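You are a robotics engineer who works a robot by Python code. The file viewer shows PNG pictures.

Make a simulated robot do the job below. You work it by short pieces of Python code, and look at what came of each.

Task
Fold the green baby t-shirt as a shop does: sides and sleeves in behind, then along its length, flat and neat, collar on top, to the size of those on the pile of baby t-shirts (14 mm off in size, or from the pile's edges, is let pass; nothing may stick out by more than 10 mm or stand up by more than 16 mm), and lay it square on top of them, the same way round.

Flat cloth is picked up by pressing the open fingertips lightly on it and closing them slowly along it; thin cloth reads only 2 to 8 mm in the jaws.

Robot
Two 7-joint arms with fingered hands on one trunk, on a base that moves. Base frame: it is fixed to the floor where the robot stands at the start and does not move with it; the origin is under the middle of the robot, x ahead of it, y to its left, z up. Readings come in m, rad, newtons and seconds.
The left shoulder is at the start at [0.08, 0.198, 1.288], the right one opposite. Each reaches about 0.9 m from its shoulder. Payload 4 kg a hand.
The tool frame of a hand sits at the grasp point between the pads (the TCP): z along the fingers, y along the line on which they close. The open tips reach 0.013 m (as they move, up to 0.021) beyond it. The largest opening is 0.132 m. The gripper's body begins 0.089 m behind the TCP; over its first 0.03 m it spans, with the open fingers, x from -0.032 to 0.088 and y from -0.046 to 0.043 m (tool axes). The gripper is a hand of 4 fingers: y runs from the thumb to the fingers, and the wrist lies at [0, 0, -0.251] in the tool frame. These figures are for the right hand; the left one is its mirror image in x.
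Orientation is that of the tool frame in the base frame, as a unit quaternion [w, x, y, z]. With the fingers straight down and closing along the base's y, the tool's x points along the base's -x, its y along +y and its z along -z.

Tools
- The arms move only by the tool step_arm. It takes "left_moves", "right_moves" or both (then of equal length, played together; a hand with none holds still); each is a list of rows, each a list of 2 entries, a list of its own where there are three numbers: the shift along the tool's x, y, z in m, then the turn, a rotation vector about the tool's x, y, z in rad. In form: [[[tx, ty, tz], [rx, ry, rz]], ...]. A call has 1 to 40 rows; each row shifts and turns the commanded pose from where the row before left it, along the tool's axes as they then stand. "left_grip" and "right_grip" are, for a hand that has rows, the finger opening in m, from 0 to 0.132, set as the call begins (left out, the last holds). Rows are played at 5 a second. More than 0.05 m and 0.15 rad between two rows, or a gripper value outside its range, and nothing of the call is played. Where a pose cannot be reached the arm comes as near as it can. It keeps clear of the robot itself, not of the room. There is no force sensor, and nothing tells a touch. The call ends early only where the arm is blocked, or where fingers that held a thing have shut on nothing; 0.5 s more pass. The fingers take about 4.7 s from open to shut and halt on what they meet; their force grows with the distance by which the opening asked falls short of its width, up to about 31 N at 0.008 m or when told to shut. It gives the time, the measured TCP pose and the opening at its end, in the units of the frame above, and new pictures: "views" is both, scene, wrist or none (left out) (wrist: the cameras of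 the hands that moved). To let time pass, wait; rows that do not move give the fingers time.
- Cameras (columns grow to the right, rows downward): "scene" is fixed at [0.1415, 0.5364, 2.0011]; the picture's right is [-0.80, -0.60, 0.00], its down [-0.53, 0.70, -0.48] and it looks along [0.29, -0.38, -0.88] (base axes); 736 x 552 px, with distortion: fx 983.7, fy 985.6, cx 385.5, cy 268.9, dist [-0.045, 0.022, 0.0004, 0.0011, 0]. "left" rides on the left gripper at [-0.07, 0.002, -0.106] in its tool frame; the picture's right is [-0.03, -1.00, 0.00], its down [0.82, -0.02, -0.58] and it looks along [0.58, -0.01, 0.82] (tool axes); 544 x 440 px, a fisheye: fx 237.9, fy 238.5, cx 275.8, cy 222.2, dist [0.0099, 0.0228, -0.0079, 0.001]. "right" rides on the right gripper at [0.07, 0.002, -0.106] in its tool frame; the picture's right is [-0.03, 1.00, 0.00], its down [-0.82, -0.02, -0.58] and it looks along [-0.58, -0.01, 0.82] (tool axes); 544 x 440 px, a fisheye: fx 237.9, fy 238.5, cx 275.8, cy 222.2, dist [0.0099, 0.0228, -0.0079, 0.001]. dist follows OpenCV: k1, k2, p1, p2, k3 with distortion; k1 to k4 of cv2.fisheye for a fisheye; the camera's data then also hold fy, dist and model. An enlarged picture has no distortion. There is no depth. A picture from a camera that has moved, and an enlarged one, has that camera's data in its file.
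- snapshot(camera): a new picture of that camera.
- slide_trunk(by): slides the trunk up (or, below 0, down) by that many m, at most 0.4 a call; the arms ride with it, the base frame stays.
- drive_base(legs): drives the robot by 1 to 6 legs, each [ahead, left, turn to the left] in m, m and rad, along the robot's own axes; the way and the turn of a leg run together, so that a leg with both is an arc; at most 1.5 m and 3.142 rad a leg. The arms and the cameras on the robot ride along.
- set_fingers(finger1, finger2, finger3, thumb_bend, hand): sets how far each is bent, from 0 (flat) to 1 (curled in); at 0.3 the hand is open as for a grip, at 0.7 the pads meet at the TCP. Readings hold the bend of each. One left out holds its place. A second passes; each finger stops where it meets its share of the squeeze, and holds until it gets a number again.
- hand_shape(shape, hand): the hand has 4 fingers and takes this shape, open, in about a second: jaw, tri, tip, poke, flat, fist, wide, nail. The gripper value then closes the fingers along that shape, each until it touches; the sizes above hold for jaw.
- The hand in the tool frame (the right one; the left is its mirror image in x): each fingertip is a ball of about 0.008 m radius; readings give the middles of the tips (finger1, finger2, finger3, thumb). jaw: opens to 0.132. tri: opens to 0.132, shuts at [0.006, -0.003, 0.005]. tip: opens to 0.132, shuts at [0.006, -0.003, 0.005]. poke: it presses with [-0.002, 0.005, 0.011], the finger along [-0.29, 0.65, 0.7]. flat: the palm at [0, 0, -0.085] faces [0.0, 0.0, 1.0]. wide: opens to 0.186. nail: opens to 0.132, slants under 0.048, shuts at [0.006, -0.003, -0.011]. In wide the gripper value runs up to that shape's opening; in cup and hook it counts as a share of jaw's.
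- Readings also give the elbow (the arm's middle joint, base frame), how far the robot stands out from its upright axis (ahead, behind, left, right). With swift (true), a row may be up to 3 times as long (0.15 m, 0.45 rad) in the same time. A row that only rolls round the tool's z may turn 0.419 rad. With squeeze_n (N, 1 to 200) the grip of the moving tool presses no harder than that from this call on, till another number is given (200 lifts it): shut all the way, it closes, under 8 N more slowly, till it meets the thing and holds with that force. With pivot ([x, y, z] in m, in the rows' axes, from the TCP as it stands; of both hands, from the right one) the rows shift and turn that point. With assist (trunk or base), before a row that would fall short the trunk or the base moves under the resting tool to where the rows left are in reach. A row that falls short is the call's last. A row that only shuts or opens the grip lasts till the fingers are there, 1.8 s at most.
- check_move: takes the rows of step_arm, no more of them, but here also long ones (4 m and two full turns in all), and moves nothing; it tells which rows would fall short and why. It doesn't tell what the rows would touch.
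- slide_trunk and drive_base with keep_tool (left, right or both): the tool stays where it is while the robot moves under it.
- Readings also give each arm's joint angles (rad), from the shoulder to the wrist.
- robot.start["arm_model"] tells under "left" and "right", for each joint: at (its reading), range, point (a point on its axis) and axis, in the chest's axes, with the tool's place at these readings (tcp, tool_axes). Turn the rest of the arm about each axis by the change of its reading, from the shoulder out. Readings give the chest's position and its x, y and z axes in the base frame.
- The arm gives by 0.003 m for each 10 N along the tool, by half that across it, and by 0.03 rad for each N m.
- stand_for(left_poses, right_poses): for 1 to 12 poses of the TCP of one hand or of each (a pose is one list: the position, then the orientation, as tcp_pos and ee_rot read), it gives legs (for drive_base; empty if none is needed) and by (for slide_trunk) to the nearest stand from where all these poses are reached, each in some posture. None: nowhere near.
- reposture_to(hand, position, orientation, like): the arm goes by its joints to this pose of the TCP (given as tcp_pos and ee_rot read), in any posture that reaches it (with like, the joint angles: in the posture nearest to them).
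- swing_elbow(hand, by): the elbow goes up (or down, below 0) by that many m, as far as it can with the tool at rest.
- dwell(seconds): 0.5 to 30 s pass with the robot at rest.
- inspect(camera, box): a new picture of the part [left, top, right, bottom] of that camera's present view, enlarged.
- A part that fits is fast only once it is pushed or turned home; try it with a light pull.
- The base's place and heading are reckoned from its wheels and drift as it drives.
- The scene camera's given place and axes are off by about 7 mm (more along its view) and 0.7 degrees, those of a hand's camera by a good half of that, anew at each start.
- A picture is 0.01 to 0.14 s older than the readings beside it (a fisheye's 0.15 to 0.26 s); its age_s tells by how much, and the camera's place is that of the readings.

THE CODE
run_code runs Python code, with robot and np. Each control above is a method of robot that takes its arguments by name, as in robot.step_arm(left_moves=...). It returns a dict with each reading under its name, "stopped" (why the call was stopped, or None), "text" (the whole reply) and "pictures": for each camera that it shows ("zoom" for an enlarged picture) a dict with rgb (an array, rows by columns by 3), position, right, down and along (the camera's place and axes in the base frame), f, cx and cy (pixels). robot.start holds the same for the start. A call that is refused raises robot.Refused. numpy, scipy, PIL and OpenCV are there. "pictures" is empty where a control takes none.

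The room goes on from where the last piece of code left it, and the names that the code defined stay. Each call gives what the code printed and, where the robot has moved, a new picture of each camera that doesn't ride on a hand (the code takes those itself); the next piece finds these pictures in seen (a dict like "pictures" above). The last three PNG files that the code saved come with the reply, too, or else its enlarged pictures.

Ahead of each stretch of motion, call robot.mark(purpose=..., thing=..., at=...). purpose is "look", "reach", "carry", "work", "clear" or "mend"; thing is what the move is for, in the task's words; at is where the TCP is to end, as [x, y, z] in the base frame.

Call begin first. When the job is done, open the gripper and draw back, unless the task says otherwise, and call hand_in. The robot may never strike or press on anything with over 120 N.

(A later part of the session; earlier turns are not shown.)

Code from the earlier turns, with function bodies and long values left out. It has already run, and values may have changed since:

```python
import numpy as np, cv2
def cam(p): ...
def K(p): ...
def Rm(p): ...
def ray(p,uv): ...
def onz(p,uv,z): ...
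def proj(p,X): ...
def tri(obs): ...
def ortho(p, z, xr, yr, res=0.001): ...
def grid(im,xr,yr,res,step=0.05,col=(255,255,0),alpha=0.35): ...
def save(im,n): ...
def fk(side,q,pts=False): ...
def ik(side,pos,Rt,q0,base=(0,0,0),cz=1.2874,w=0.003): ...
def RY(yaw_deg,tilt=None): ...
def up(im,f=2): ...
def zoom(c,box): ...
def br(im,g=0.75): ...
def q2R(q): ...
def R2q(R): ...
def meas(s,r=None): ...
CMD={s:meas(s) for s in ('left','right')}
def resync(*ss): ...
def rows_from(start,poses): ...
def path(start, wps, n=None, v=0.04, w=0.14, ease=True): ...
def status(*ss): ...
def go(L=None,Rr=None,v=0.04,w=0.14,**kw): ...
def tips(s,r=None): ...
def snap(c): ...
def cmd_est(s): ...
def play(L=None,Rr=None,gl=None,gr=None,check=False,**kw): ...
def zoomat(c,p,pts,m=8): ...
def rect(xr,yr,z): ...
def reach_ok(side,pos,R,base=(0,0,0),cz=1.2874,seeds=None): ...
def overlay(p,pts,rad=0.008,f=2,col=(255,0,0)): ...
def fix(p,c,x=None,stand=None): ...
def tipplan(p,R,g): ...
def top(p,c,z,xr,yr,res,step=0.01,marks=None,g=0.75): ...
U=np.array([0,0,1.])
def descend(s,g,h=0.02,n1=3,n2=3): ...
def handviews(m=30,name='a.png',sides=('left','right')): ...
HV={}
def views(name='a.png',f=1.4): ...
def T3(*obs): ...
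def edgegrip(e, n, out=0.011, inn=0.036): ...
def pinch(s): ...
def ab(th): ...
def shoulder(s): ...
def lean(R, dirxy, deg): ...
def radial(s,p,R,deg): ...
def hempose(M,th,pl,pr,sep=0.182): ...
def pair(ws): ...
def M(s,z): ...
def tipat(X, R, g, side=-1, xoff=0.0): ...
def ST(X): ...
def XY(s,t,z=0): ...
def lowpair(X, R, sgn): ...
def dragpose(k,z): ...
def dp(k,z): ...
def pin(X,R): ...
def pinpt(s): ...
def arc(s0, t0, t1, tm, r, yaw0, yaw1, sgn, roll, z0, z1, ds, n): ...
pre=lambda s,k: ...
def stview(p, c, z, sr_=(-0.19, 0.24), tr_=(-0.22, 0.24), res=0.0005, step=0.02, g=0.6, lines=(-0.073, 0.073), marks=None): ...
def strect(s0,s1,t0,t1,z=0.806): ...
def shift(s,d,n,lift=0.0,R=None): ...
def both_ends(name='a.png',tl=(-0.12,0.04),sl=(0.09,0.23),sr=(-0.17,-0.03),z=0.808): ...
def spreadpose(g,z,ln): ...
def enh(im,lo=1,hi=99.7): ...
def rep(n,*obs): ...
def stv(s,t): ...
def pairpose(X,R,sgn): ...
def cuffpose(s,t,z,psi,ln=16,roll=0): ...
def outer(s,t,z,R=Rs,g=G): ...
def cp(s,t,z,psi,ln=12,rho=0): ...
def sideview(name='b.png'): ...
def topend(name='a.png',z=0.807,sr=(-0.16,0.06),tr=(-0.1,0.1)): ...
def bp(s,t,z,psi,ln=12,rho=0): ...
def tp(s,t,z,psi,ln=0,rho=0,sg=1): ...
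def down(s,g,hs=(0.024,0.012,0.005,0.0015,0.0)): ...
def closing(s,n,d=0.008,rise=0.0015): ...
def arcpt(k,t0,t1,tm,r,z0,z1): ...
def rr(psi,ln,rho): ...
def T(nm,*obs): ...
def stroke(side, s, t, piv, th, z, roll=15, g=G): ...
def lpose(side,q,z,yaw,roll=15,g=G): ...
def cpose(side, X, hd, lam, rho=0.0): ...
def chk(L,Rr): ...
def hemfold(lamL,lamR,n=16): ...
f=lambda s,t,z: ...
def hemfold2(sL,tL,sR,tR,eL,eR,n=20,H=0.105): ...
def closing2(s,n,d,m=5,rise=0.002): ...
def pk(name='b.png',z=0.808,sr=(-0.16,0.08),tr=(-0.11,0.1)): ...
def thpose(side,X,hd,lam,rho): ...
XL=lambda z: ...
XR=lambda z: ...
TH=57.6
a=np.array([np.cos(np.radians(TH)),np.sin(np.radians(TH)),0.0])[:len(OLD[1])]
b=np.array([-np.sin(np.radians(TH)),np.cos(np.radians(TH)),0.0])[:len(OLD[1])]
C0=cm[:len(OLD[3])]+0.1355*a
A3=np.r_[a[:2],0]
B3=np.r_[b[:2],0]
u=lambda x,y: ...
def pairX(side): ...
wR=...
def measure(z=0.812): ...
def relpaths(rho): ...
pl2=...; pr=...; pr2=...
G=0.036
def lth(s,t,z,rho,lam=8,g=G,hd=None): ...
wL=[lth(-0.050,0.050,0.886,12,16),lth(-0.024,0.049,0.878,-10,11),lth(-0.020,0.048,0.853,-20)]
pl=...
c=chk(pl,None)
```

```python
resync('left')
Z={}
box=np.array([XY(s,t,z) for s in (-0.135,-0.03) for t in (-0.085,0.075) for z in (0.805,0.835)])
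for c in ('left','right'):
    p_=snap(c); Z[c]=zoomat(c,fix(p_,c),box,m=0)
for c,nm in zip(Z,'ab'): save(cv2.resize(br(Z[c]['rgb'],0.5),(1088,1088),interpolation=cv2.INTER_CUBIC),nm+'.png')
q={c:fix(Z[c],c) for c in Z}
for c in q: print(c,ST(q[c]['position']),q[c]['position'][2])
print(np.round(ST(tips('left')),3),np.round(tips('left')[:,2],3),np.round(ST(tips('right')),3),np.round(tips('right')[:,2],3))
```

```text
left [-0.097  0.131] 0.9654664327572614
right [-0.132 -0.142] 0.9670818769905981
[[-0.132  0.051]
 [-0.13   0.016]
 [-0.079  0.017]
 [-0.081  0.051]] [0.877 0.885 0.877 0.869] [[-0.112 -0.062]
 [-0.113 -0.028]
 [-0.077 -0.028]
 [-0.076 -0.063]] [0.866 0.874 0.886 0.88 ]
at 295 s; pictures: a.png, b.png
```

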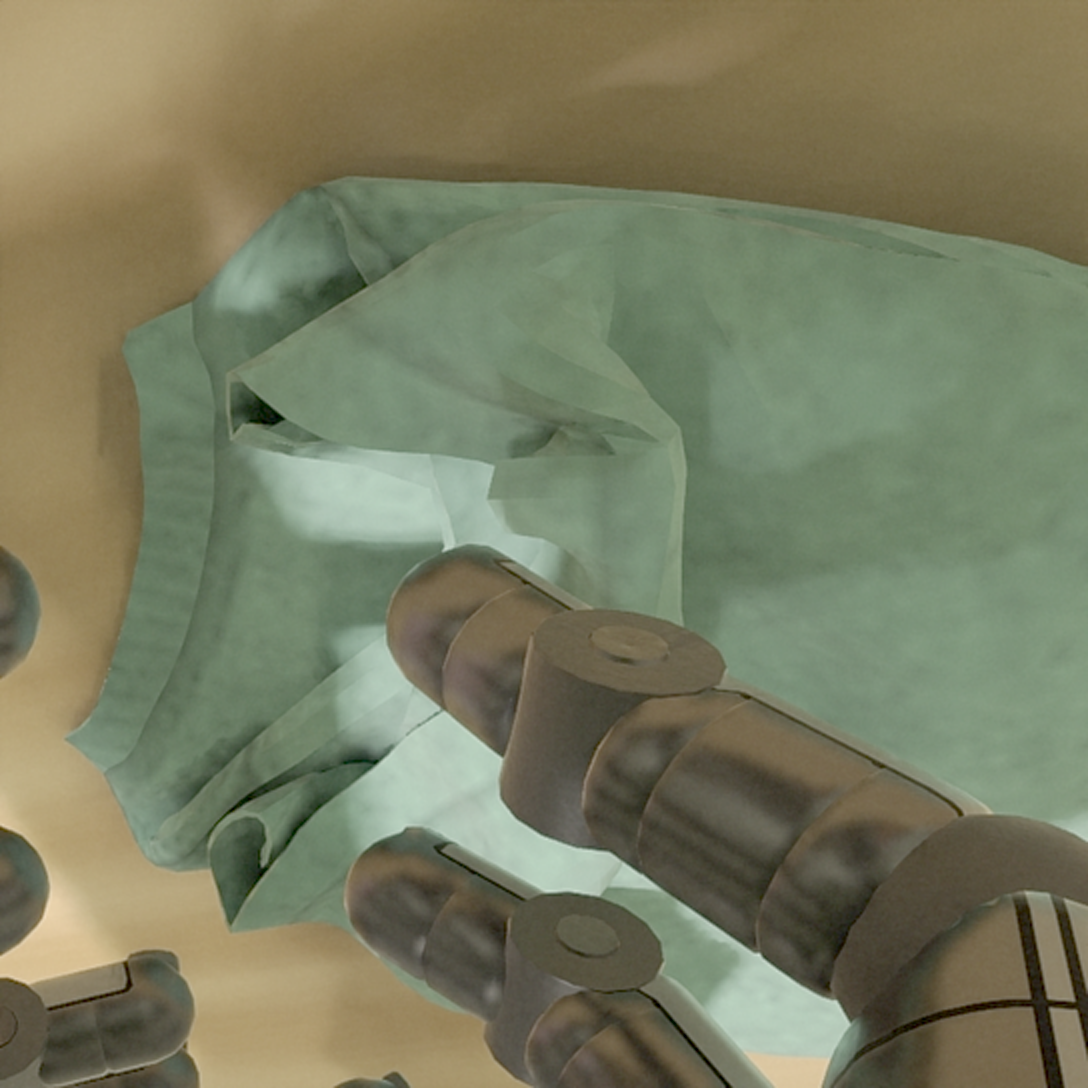

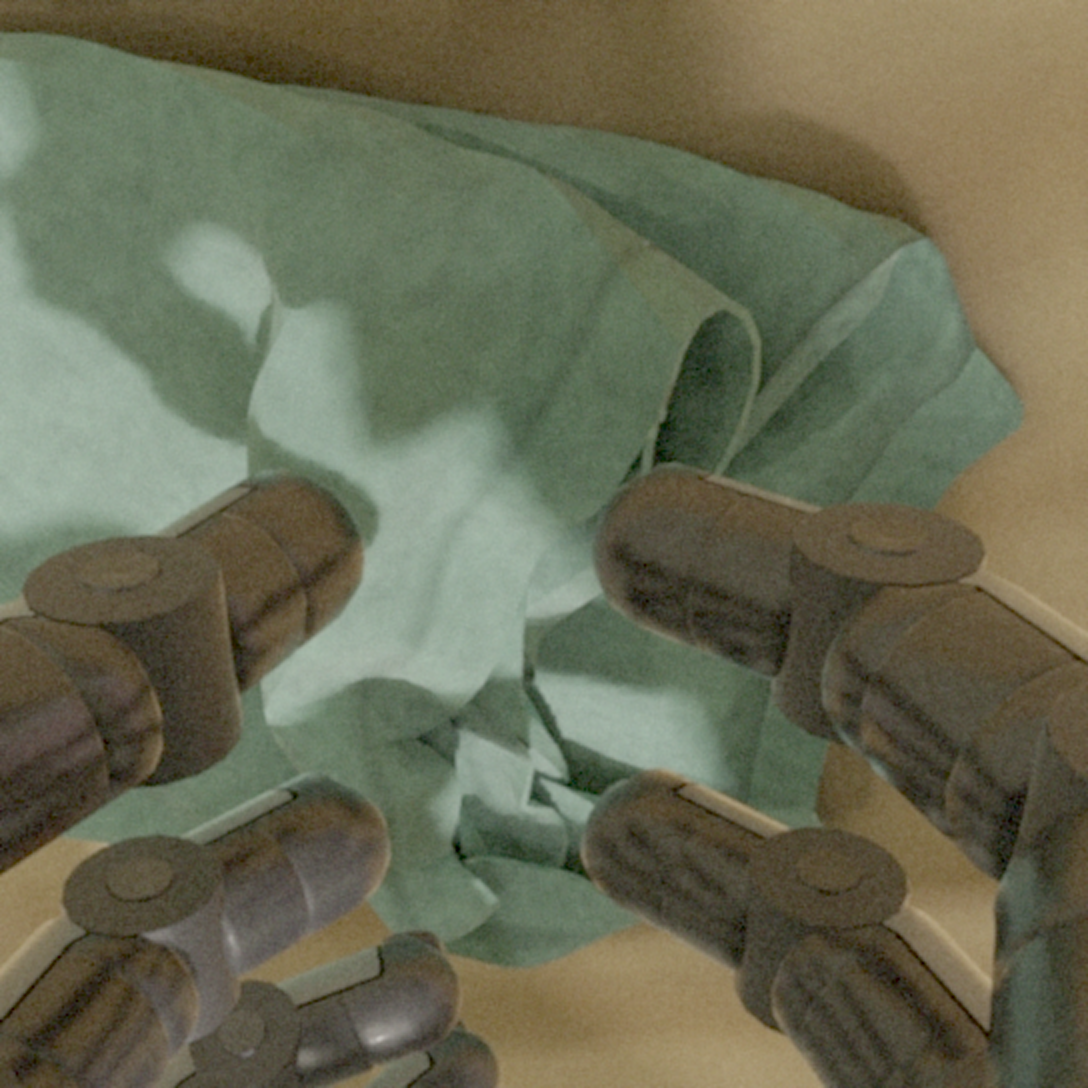

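```python
u=lambda x,y: np.array([x,y])/2.0
T('far apex',(q['left'],u(232,930)),(q['right'],u(730,305)))
T('far shoulder',(q['left'],u(152,865)),(q['right'],u(925,240)))
T('collar tip far',(q['left'],u(66,740)),(q['right'],u(1022,408)))
T('collar tip near',(q['left'],u(124,338)),(q['right'],u(820,822)))
T('ridge near end',(q['left'],u(680,432)),(q['right'],u(275,735)))
T('hem notch',(q['left'],u(492,465)),(q['right'],u(460,728)))
for nm,uv in (('beak',(230,375)),('beak low',(232,438)),('side mid',(400,268)),('side root',(560,205)),('hem mid',(400,452))):
    print(nm,[(z,np.round(ST(onz(q['left'],u(*uv),z)),3).tolist()) for z in (0.812,0.82,0.83)])
for z in (0.812,0.82,0.83): print(z,proj(q['right'],onz(q['left'],u(230,375),z))*2, proj(q['right'],onz(q['left'],u(400,268),z))*2)
save(stview(Z['left'],'left',0.82,(-0.145,-0.02),(-0.01,0.09),0.00012,0.01,lines=()),'a.png')
```

```text
far apex [-0.105 -0.068] 0.8276 [0.004 0.004]
far shoulder [-0.124 -0.071] 0.8127 [0.003 0.003]
collar tip far [-0.142 -0.046] 0.8035 [0.001 0.001]
collar tip near [-0.129  0.043] 0.802 [0.001 0.001]
ridge near end [-0.037  0.038] 0.8108 [0.012 0.012]
hem notch [-0.067  0.031] 0.8077 [0.005 0.005]
beak [(0.812, [[-0.112, 0.044]]), (0.82, [[-0.112, 0.049]]), (0.83, [[-0.111, 0.054]])]
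beak low [(0.812, [[-0.111, 0.034]]), (0.82, [[-0.111, 0.039]]), (0.83, [[-0.11, 0.046]])]
side mid [(0.812, [[-0.092, 0.062]]), (0.82, [[-0.092, 0.066]]), (0.83, [[-0.092, 0.07]])]
side root [(0.812, [[-0.074, 0.072]]), (0.82, [[-0.075, 0.075]]), (0.83, [[-0.077, 0.078]])]
hem mid [(0.812, [[-0.087, 0.036]]), (0.82, [[-0.087, 0.041]]), (0.83, [[-0.088, 0.047]])]
0.812 [[721.747 850.671]] [[608.891 884.764]]
0.82 [[705.722 898.713]] [[598.773 928.083]]
0.83 [[685.386 959.677]] [[585.839 983.461]]
at 295 s; pictures: a.png
```

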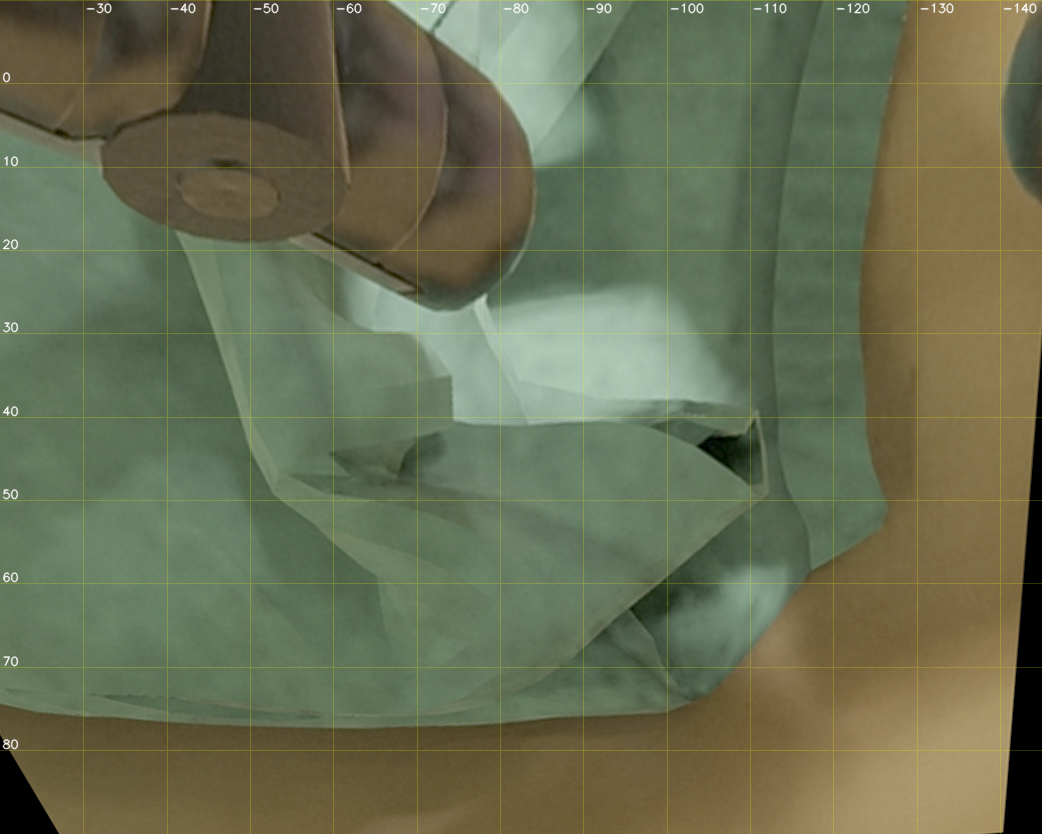

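```python
qL0=q['left']
gL=cpose('left',XY(-0.101,0.051,0.8185),TH+14,17,2); gR=cpose('right',XY(-0.098,-0.063,0.8200),TH-8,12,2)
n=7
pl=path(CMD['left'],[(gL[0]+0.018*U,gL[1])],n=n)+down('left',gL,(0.008,0.002,0.0)); pr=path(CMD['right'],[(gR[0]+0.018*U,gR[1])],n=n)+down('right',gR,(0.008,0.002,0.0))
c=chk(pl,pr); print(c)
if c.startswith('every'):
    robot.mark(purpose='mend',thing='hem corners of the green baby t-shirt',at=[float(x) for x in gR[0]])
    r=play(pl,pr,gr=0.034)
    print(np.round(ST(tips('left')),3),np.round(tips('left')[:,2],4),np.round(ST(tips('right')),3),np.round(tips('right')[:,2],4))
    handviews(m=40)
```

```text
every row is in reach
t=297.8 left: p=[0.4507, 0.1923, 0.8288] err_mm=[0.6, -0.7, 0.3] rot_err=[-0.001, -0.003, -0.003] gap=0.0357 bend=[0.59, 0.59, 0.59, 0.59]
t=297.8 right: p=[0.5204, 0.1494, 0.8279] err_mm=[0.0, -0.9, -0.7] rot_err=[0.001, 0.004, 0.003] gap=0.0349 bend=[0.6, 0.6, 0.6, 0.59]
[[-0.127  0.044]
 [-0.118  0.01 ]
 [-0.068  0.023]
 [-0.076  0.056]] [0.817 0.828 0.83  0.82 ] [[-0.123 -0.06 ]
 [-0.119 -0.025]
 [-0.069 -0.032]
 [-0.074 -0.067]] [0.818 0.826 0.827 0.82 ]
at 298 s; pictures: scene, a.png
```

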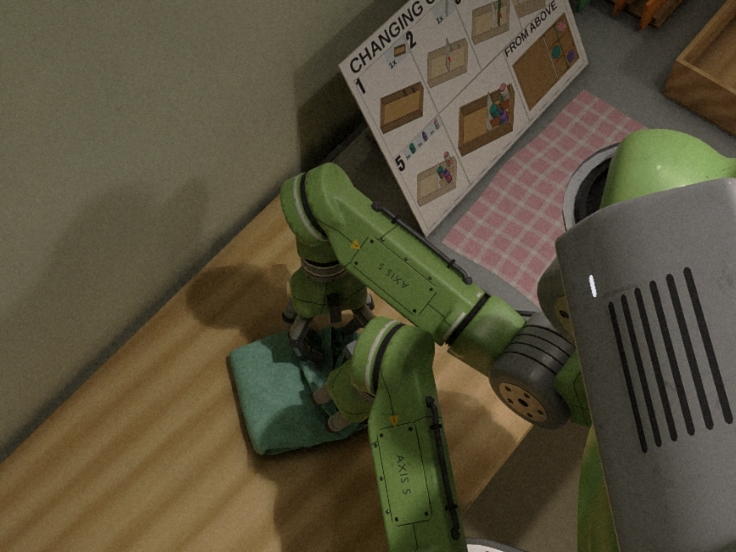

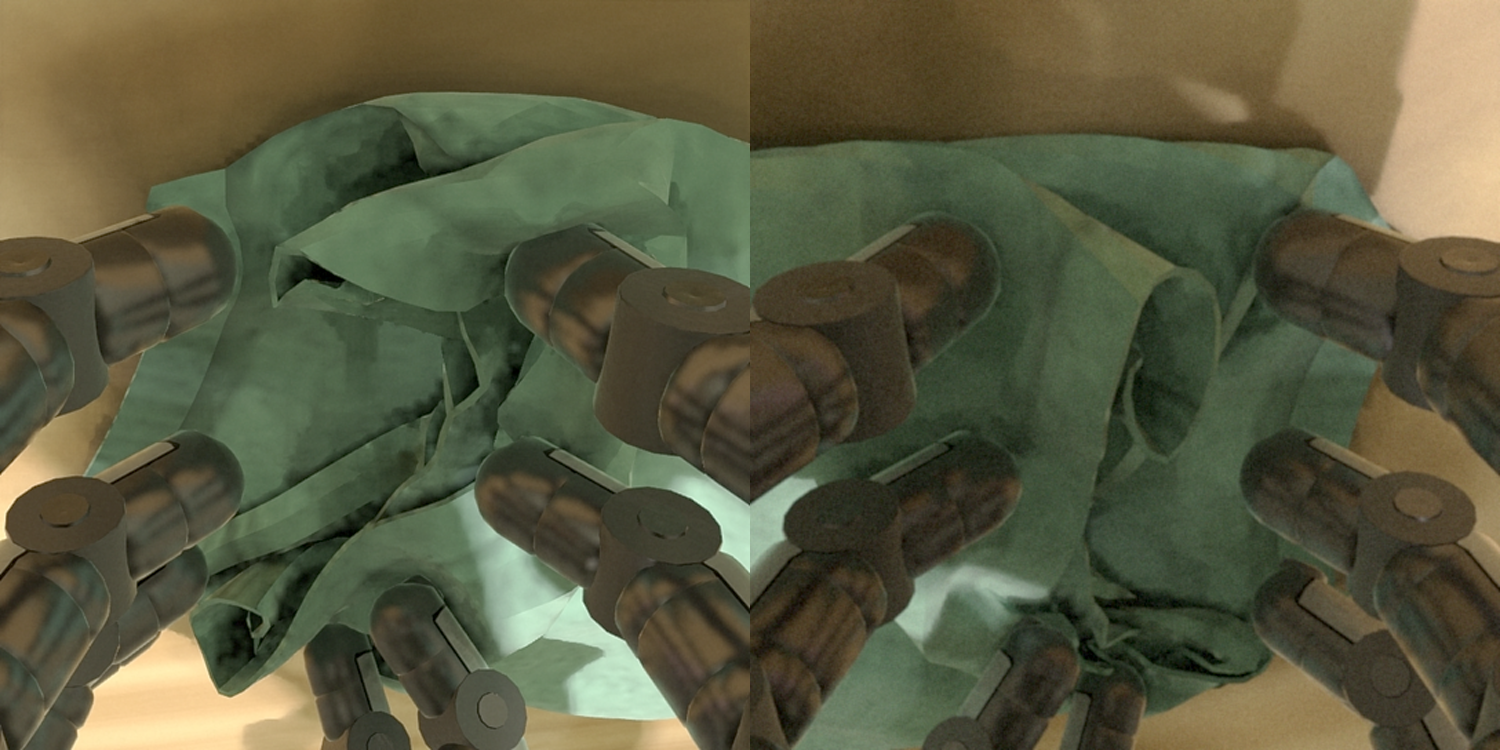

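```python
qa=fix(HV['left'][1],'left'); qb=fix(HV['right'][1],'right'); k=544/750
T('beak',(qL0,np.array((230,375))/2),(qa,np.array((278,247))*k))
T('beak low',(qL0,np.array((232,438))/2),(qa,np.array((277,303))*k))
T('beak x',(qa,np.array((278,247))*k),(qb,np.array((1268-750,662))*k))
T('far apex',(qa,np.array((225,692))*k),(qb,np.array((1182-750,270))*k))
T('far ring low',(qa,np.array((205,600))*k),(qb,np.array((1165-750,457))*k))
```

```text
beak [-0.113  0.042] 0.8072 [0. 0.]
beak low [-0.111  0.034] 0.8107 [0.001 0.001]
beak x [-0.113  0.049] 0.8148 [0.001 0.001]
far apex [-0.103 -0.071] 0.8293 [0.004 0.004]
far ring low [-0.105 -0.036] 0.8259 [0.005 0.005]
at 298 s; pictures: none, as the robot has not moved
```

```python
pL,RL_=CMD['left']; pR,RR_=CMD['right']; dL=-RL_[:,1].copy(); dL[2]=0; dR=-RR_[:,1].copy(); dR[2]=0
r=play([(pL-U*0.002+B3*0.001,RL_),(pL-U*0.0035+B3*0.002,RL_)],None); pL=CMD['left'][0]
ks=(0.16,0.33,0.5,0.67,0.84,1,1,1)
r=play([(pL+dL*0.013*k_,RL_) for k_ in ks],[(pR+dR*0.007*k_+U*0.001*k_,RR_) for k_ in ks],gl=0.0,gr=0.0)
print(pinch('left'),pinch('right')); handviews(m=55)
```

```text
t=298.9 left: p=[0.4496, 0.1936, 0.8269] err_mm=[1.1, -0.5, 1.9] rot_err=[0.001, -0.005, -0.005] gap=0.0344 bend=[0.59, 0.59, 0.59, 0.6]
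t=301.1 left: p=[0.4539, 0.2059, 0.8274] err_mm=[1.3, -0.5, 2.4] rot_err=[-0.003, -0.002, -0.003] gap=0.0 bend=[0.7, 0.71, 0.71, 0.69]
t=301.1 right: p=[0.525, 0.1547, 0.8289] err_mm=[0.1, -0.9, -0.7] rot_err=[0.002, 0.001, 0.003] gap=0.0 bend=[0.68, 0.69, 0.69, 0.7]
[0.016 0.01 ] [0.016 0.016]
at 301 s; pictures: scene, a.png
```

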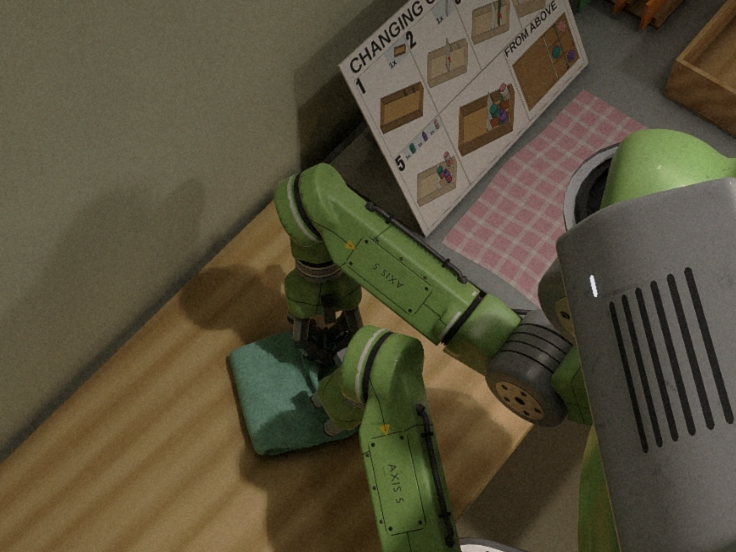

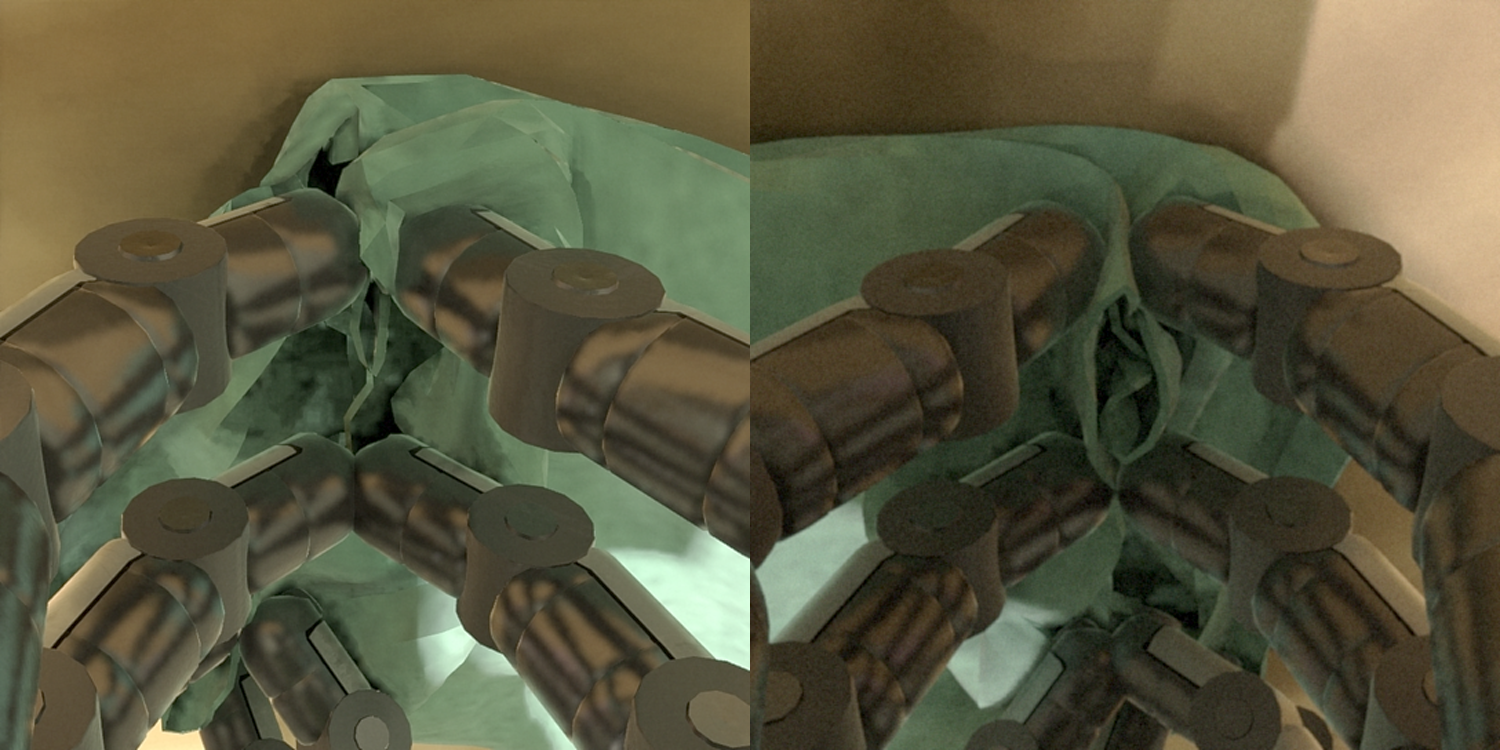

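```python
print(ST(pairX('left')),pairX('left')[2],ST(pairX('right')),pairX('right')[2])
wL=[cpose('left',XY(-0.086,0.056,0.832),TH+9,17,2),cpose('left',XY(-0.070,0.060,0.860),TH+2,17,0)]
wR=[cpose('right',XY(-0.088,-0.065,0.836),TH-6,12,2),cpose('right',XY(-0.072,-0.067,0.862),TH-4,11,0)]
pl=path(CMD['left'],wL,n=5); pr=path(CMD['right'],wR,n=5)
robot.mark(purpose='mend',thing='hem half of the green baby t-shirt',at=[float(x) for x in wR[-1][0]])
r=play(pl,pr); print(pinch('left'),pinch('right')); handviews(m=95)
```

```text
[-0.088  0.056] 0.8150000000000001 [-0.091 -0.064] 0.821
t=302.5 left: p=[0.4586, 0.2218, 0.8699] err_mm=[0.7, 0.5, -0.1] rot_err=[0.004, -0.002, -0.003] gap=0.0 bend=[0.7, 0.71, 0.71, 0.69]
t=302.5 right: p=[0.537, 0.1684, 0.87] err_mm=[-0.0, -1.1, -0.3] rot_err=[-0.005, 0.004, 0.001] gap=0.0 bend=[0.69, 0.71, 0.72, 0.7]
[0.016 0.009] [0.016 0.009]
at 303 s; pictures: scene, a.png
```

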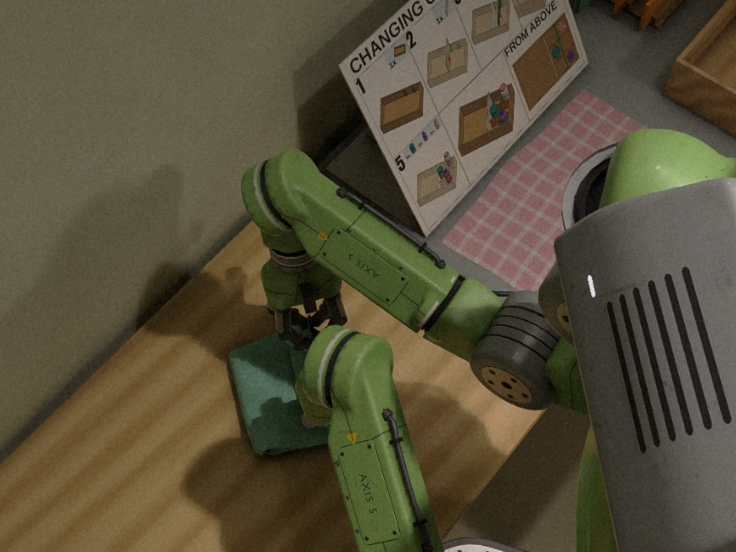

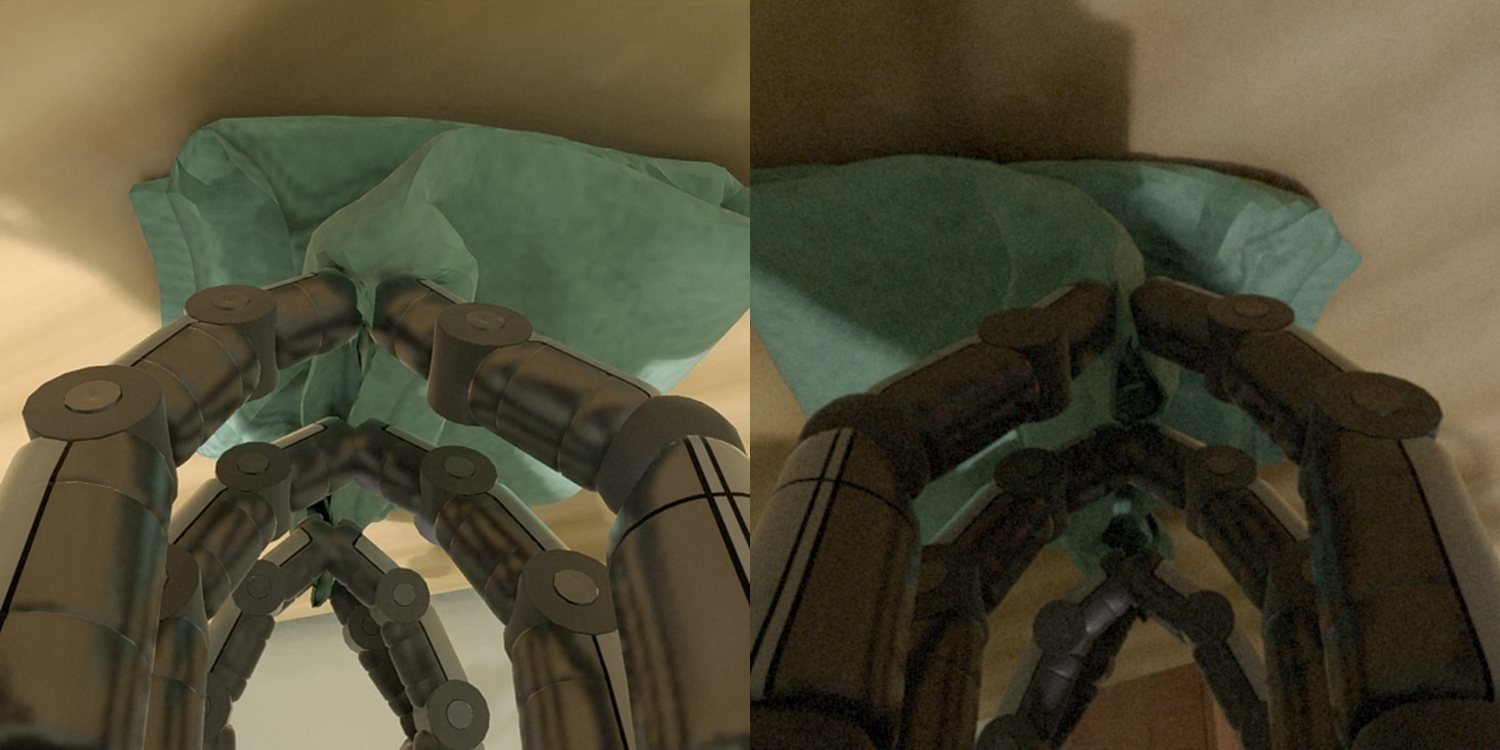

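```python
wL=[cpose('left',XY(-0.030,0.061,0.905),TH,17,0),cpose('left',XY(0.030,0.060,0.928),TH,16,0)]
wR=[cpose('right',XY(-0.034,-0.071,0.905),TH-2,10,0),cpose('right',XY(0.026,-0.076,0.928),TH-2,8,0)]
pl=path(CMD['left'],wL,n=8); pr=path(CMD['right'],wR,n=8); print(chk(pl,pr))
robot.mark(purpose='mend',thing='hem half of the green baby t-shirt',at=[float(x) for x in wR[-1][0]])
r=play(pl,pr); print(pinch('left'),pinch('right')); views('a.png'); pk('b.png',z=0.806,sr=(-0.17,0.08),tr=(-0.11,0.11))
ps=snap('scene'); zs=zoomat('scene',fix(ps,'scene'),np.array([XY(s,t,z) for s in (-0.15,0.08) for t in (-0.09,0.08) for z in (0.8,0.93)]),m=4); save(cv2.resize(br(zs['rgb'],0.55),None,fx=1.5,fy=1.5,interpolation=cv2.INTER_CUBIC),'c.png')
```

```text
every row is in reach
t=305.2 left: p=[0.5123, 0.3055, 0.9372] err_mm=[0.9, 0.3, -0.6] rot_err=[-0.005, -0.003, 0.0] gap=0.0 bend=[0.7, 0.71, 0.71, 0.69]
t=305.2 right: p=[0.5966, 0.2475, 0.9352] err_mm=[0.1, 0.3, -0.3] rot_err=[0.001, 0.0, -0.0] gap=0.0 bend=[0.69, 0.71, 0.72, 0.7]
[0.016 0.009] [0.016 0.009]
at 306 s; pictures: scene, a.png, b.png, c.png
```

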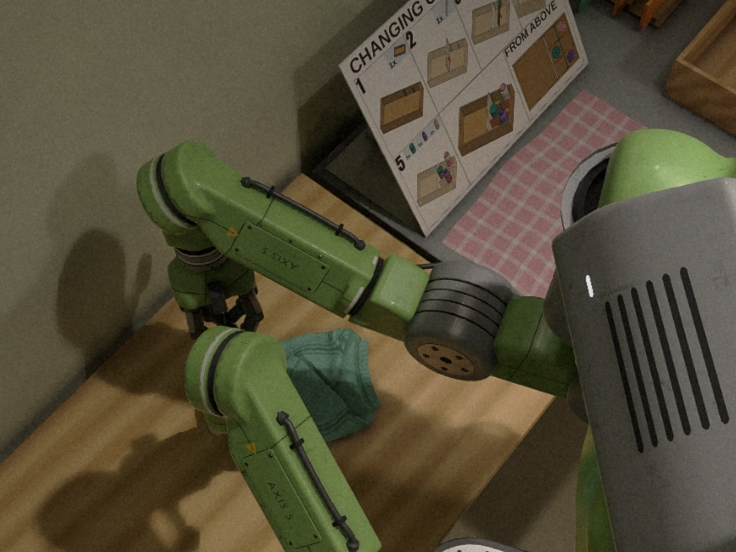

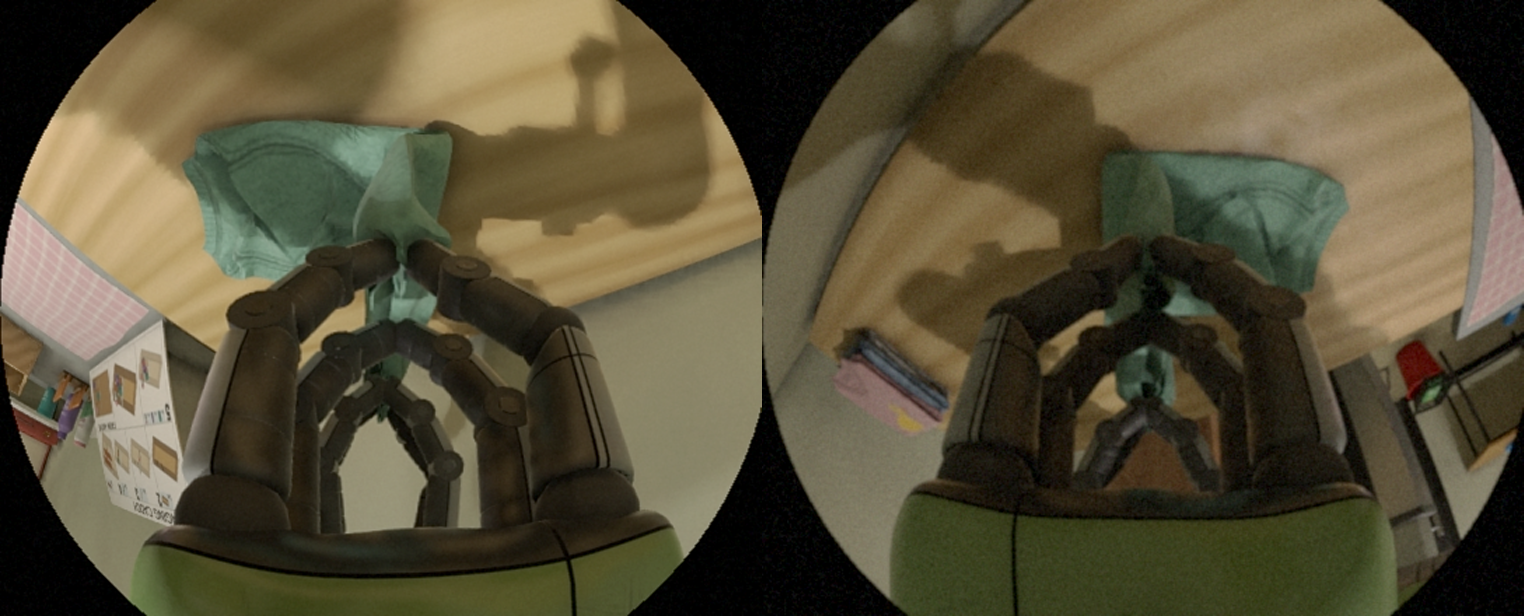

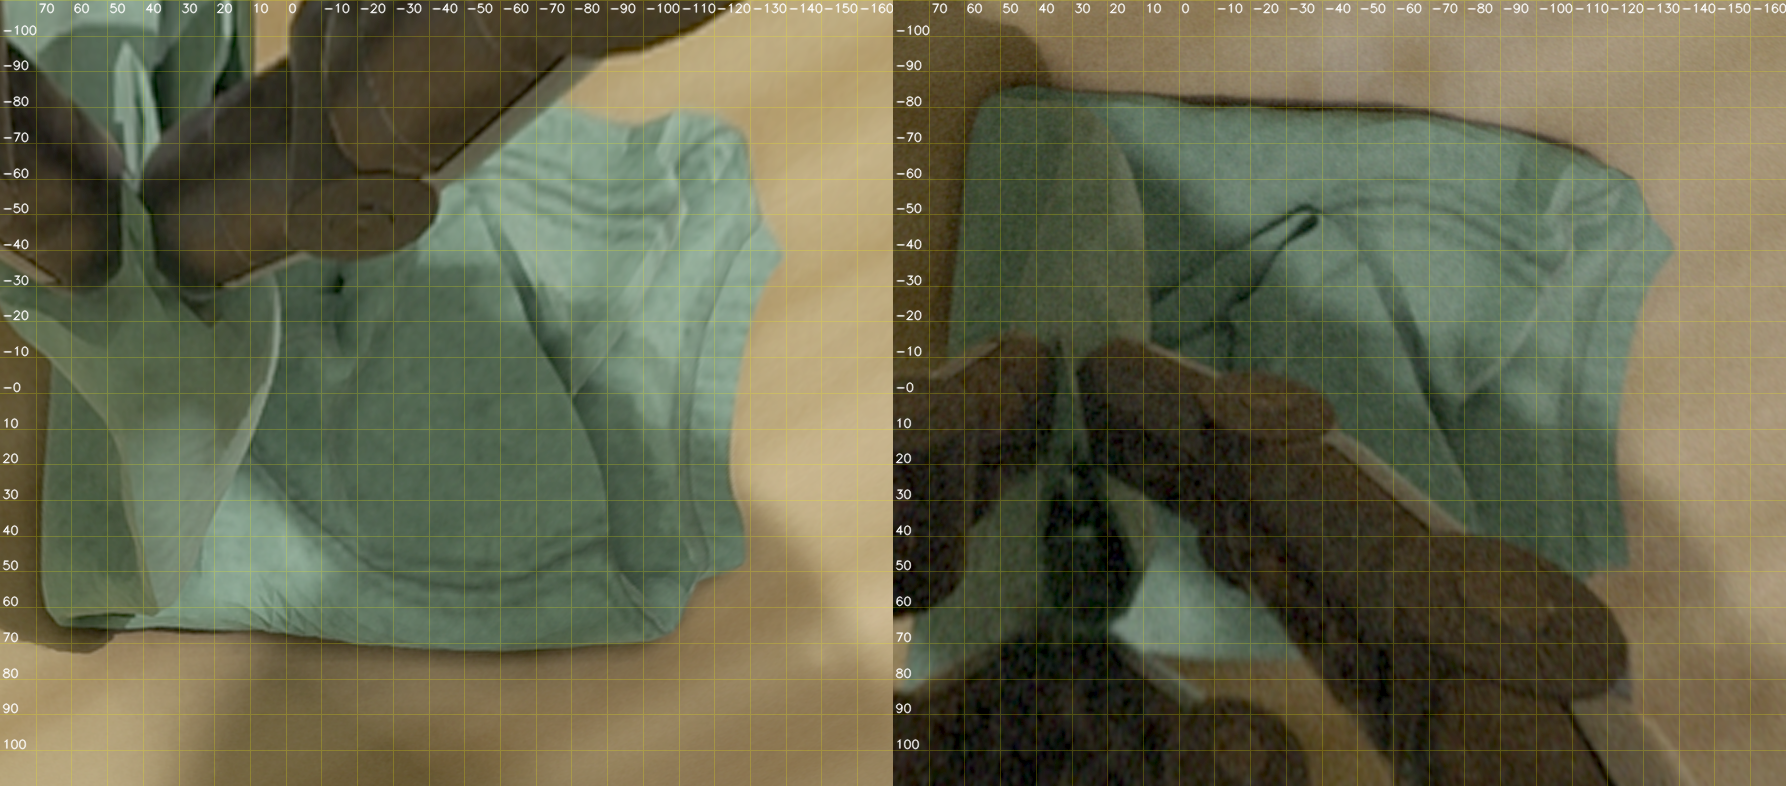

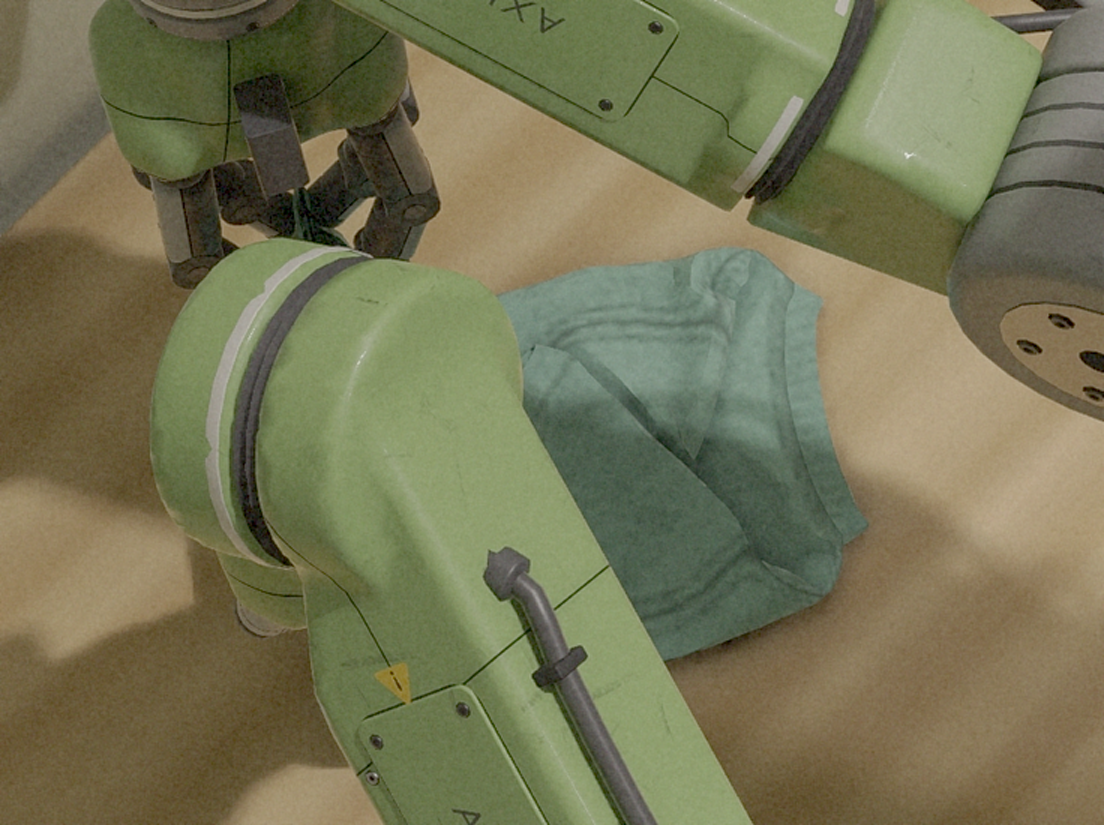

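```python
P0=XY(-0.045,-0.005,0)
def hv(hd): return np.array([np.cos(np.radians(hd)),np.sin(np.radians(hd)),0])
def two(c,hd,half,lamL,lamR,rhoL=0,rhoR=0,dR=0):
    l=hv(hd+90); return cpose('left',c+l*half,hd,lamL,rhoL),cpose('right',c-l*half,hd+dR,lamR,rhoR)
W=[two(P0+hv(58)*0.145+U*0.910,58,0.069,17,7),two(P0+hv(62)*0.205+U*0.868,62,0.0695,18,5,-3,0,-2),two(P0+hv(67)*0.248+U*0.838,66,0.070,19,4,-8,-3,-5),two(P0+hv(72)*0.276+U*0.820,69,0.070,20,4,-14,-5,-8)]
pl=path(CMD['left'],[w[0] for w in W],n=15); pr=path(CMD['right'],[w[1] for w in W],n=15); c=chk(pl,pr); print(c)
def xmax(ps,sg=1): return max((p+np.array([[sg*0.092,y,z] for y in (-0.02,0.02) for z in (-0.125,-0.09)]+[[x,y,z] for x in (-0.035,0.035) for y in (-0.055,0.055) for z in (-0.05,-0.12)])@R.T)[:,0].max() for p,R in ps)
print(xmax(pr))
if c.startswith('every') and xmax(pr)<0.75:
    robot.mark(purpose='mend',thing='hem half of the green baby t-shirt',at=[float(x) for x in pr[-1][0]])
    r=play(pl,pr); print(pinch('left'),pinch('right')); views('a.png')
    ps=snap('scene'); zs=zoomat('scene',fix(ps,'scene'),strect(-0.15,0.27,-0.11,0.16),m=4); save(stview(zs,'scene',0.806,(-0.15,0.27),(-0.11,0.16),0.0004,0.02,lines=()),'c.png')
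```

```text
every row is in reach
0.7588367421222643
at 306 s; pictures: scene
```

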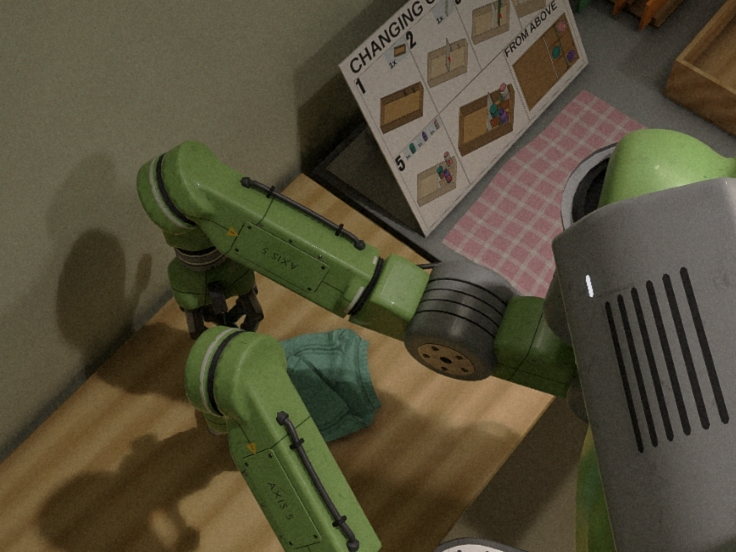

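```python
W=[two(P0+hv(61)*0.140+U*0.910,60,0.069,18,5),two(P0+hv(67)*0.200+U*0.868,64,0.0695,20,3,-3,0,-3),two(P0+hv(71)*0.246+U*0.838,67,0.070,21,3,-8,-2,-6),two(P0+hv(73)*0.276+U*0.820,70,0.070,21,3,-14,-4,-8)]
pl=path(CMD['left'],[w[0] for w in W],n=15); pr=path(CMD['right'],[w[1] for w in W],n=15); c=chk(pl,pr); print(c,xmax(pr))
if c.startswith('every') and xmax(pr)<0.748:
    robot.mark(purpose='mend',thing='hem half of the green baby t-shirt',at=[float(x) for x in pr[-1][0]])
    r=play(pl,pr); print(pinch('left'),pinch('right')); views('a.png')
    ps=snap('scene'); zs=zoomat('scene',fix(ps,'scene'),strect(-0.15,0.27,-0.11,0.16),m=4); save(stview(zs,'scene',0.806,(-0.15,0.27),(-0.11,0.16),0.0004,0.02,lines=()),'c.png')
```

```text
every row is in reach 0.7438227828893352
t=309.8 left: p=[0.5443, 0.501, 0.8295] err_mm=[1.8, 0.2, -1.3] rot_err=[-0.003, -0.001, 0.001] gap=0.0 bend=[0.7, 0.71, 0.71, 0.69]
t=309.8 right: p=[0.6435, 0.4645, 0.8261] err_mm=[-0.1, 0.2, 0.2] rot_err=[0.003, -0.0, 0.001] gap=0.0 bend=[0.69, 0.71, 0.72, 0.7]
[0.015 0.009] [0.016 0.009]
at 310 s; pictures: scene, a.png, c.png
```

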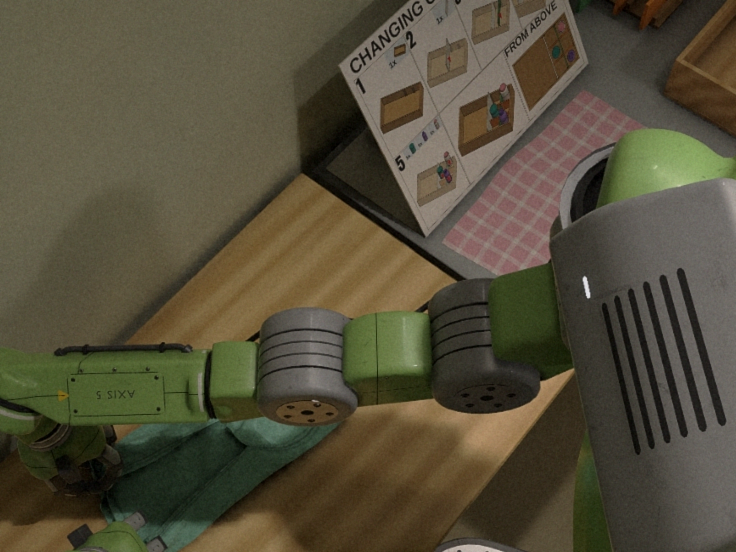

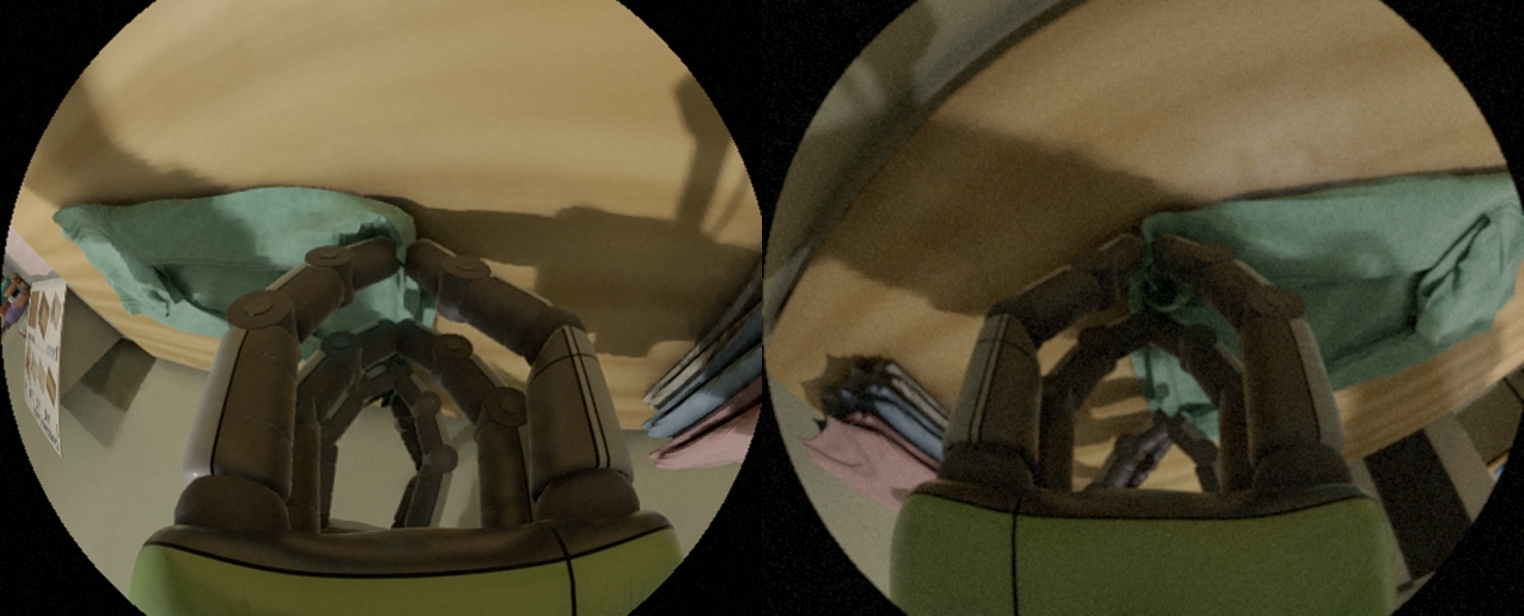

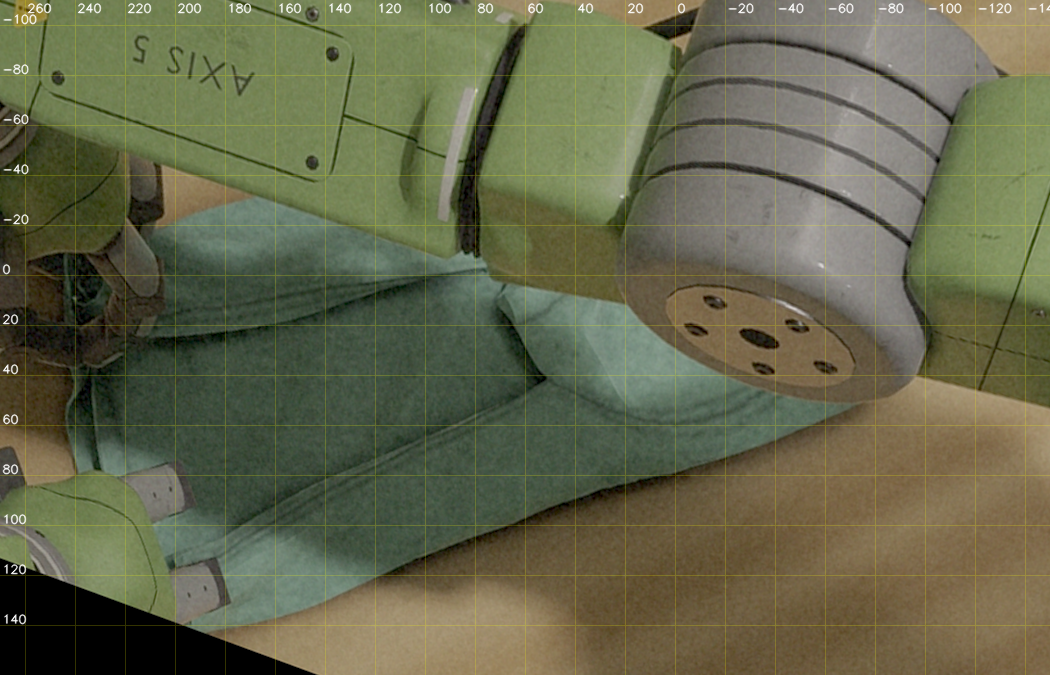

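```python
h_=hv(72); pL,RL_=CMD['left']; pR,RR_=CMD['right']
seq=((-0.002,0.001),(-0.002,0.003),(0.001,0.007),(0.007,0.011),(0.018,0.012),(0.034,0.006),(0.048,-0.006),(0.056,-0.018),(0.06,-0.025))
pl=[(pL+U*z+h_*d,RL_) for z,d in seq]; pr=[(pR+U*z+h_*d*0.8+hv(162)*max(z,0)*0.1,RR_) for z,d in seq]
print(xmax(pr))
robot.mark(purpose='clear',thing='hem of the green baby t-shirt',at=[float(x) for x in pr[-1][0]])
r=play(pl,pr,gl=0.024,gr=0.024)
OLD2=(TH,a.copy(),b.copy(),C0.copy())
def setframe(th,c0):
    global TH,a,b,C0,A3,B3
    TH=th; a=hv(th); b=hv(th+90); C0=np.array(c0,float); A3=a.copy(); B3=b.copy()
setframe(74.0,np.array([0.5925,0.479,0])-0.205*hv(74))
views('a.png'); pk('b.png',z=0.806,sr=(-0.02,0.24),tr=(-0.11,0.11))
ps=snap('scene'); zs=zoomat('scene',fix(ps,'scene'),strect(-0.15,0.25,-0.11,0.11),m=4); save(stview(zs,'scene',0.806,(-0.15,0.25),(-0.11,0.11),0.0004,0.02,lines=()),'c.png')
```

```text
0.7458763928784282
t=312.0 left: p=[0.536, 0.4767, 0.8905] err_mm=[1.2, -0.4, -0.3] rot_err=[-0.004, -0.003, 0.001] gap=0.0237 bend=[0.62, 0.63, 0.63, 0.63]
t=312.0 right: p=[0.632, 0.4463, 0.8862] err_mm=[0.3, -0.8, 0.3] rot_err=[0.003, -0.0, -0.001] gap=0.0248 bend=[0.63, 0.63, 0.63, 0.62]
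at 312 s; pictures: scene, a.png, b.png, c.png
```

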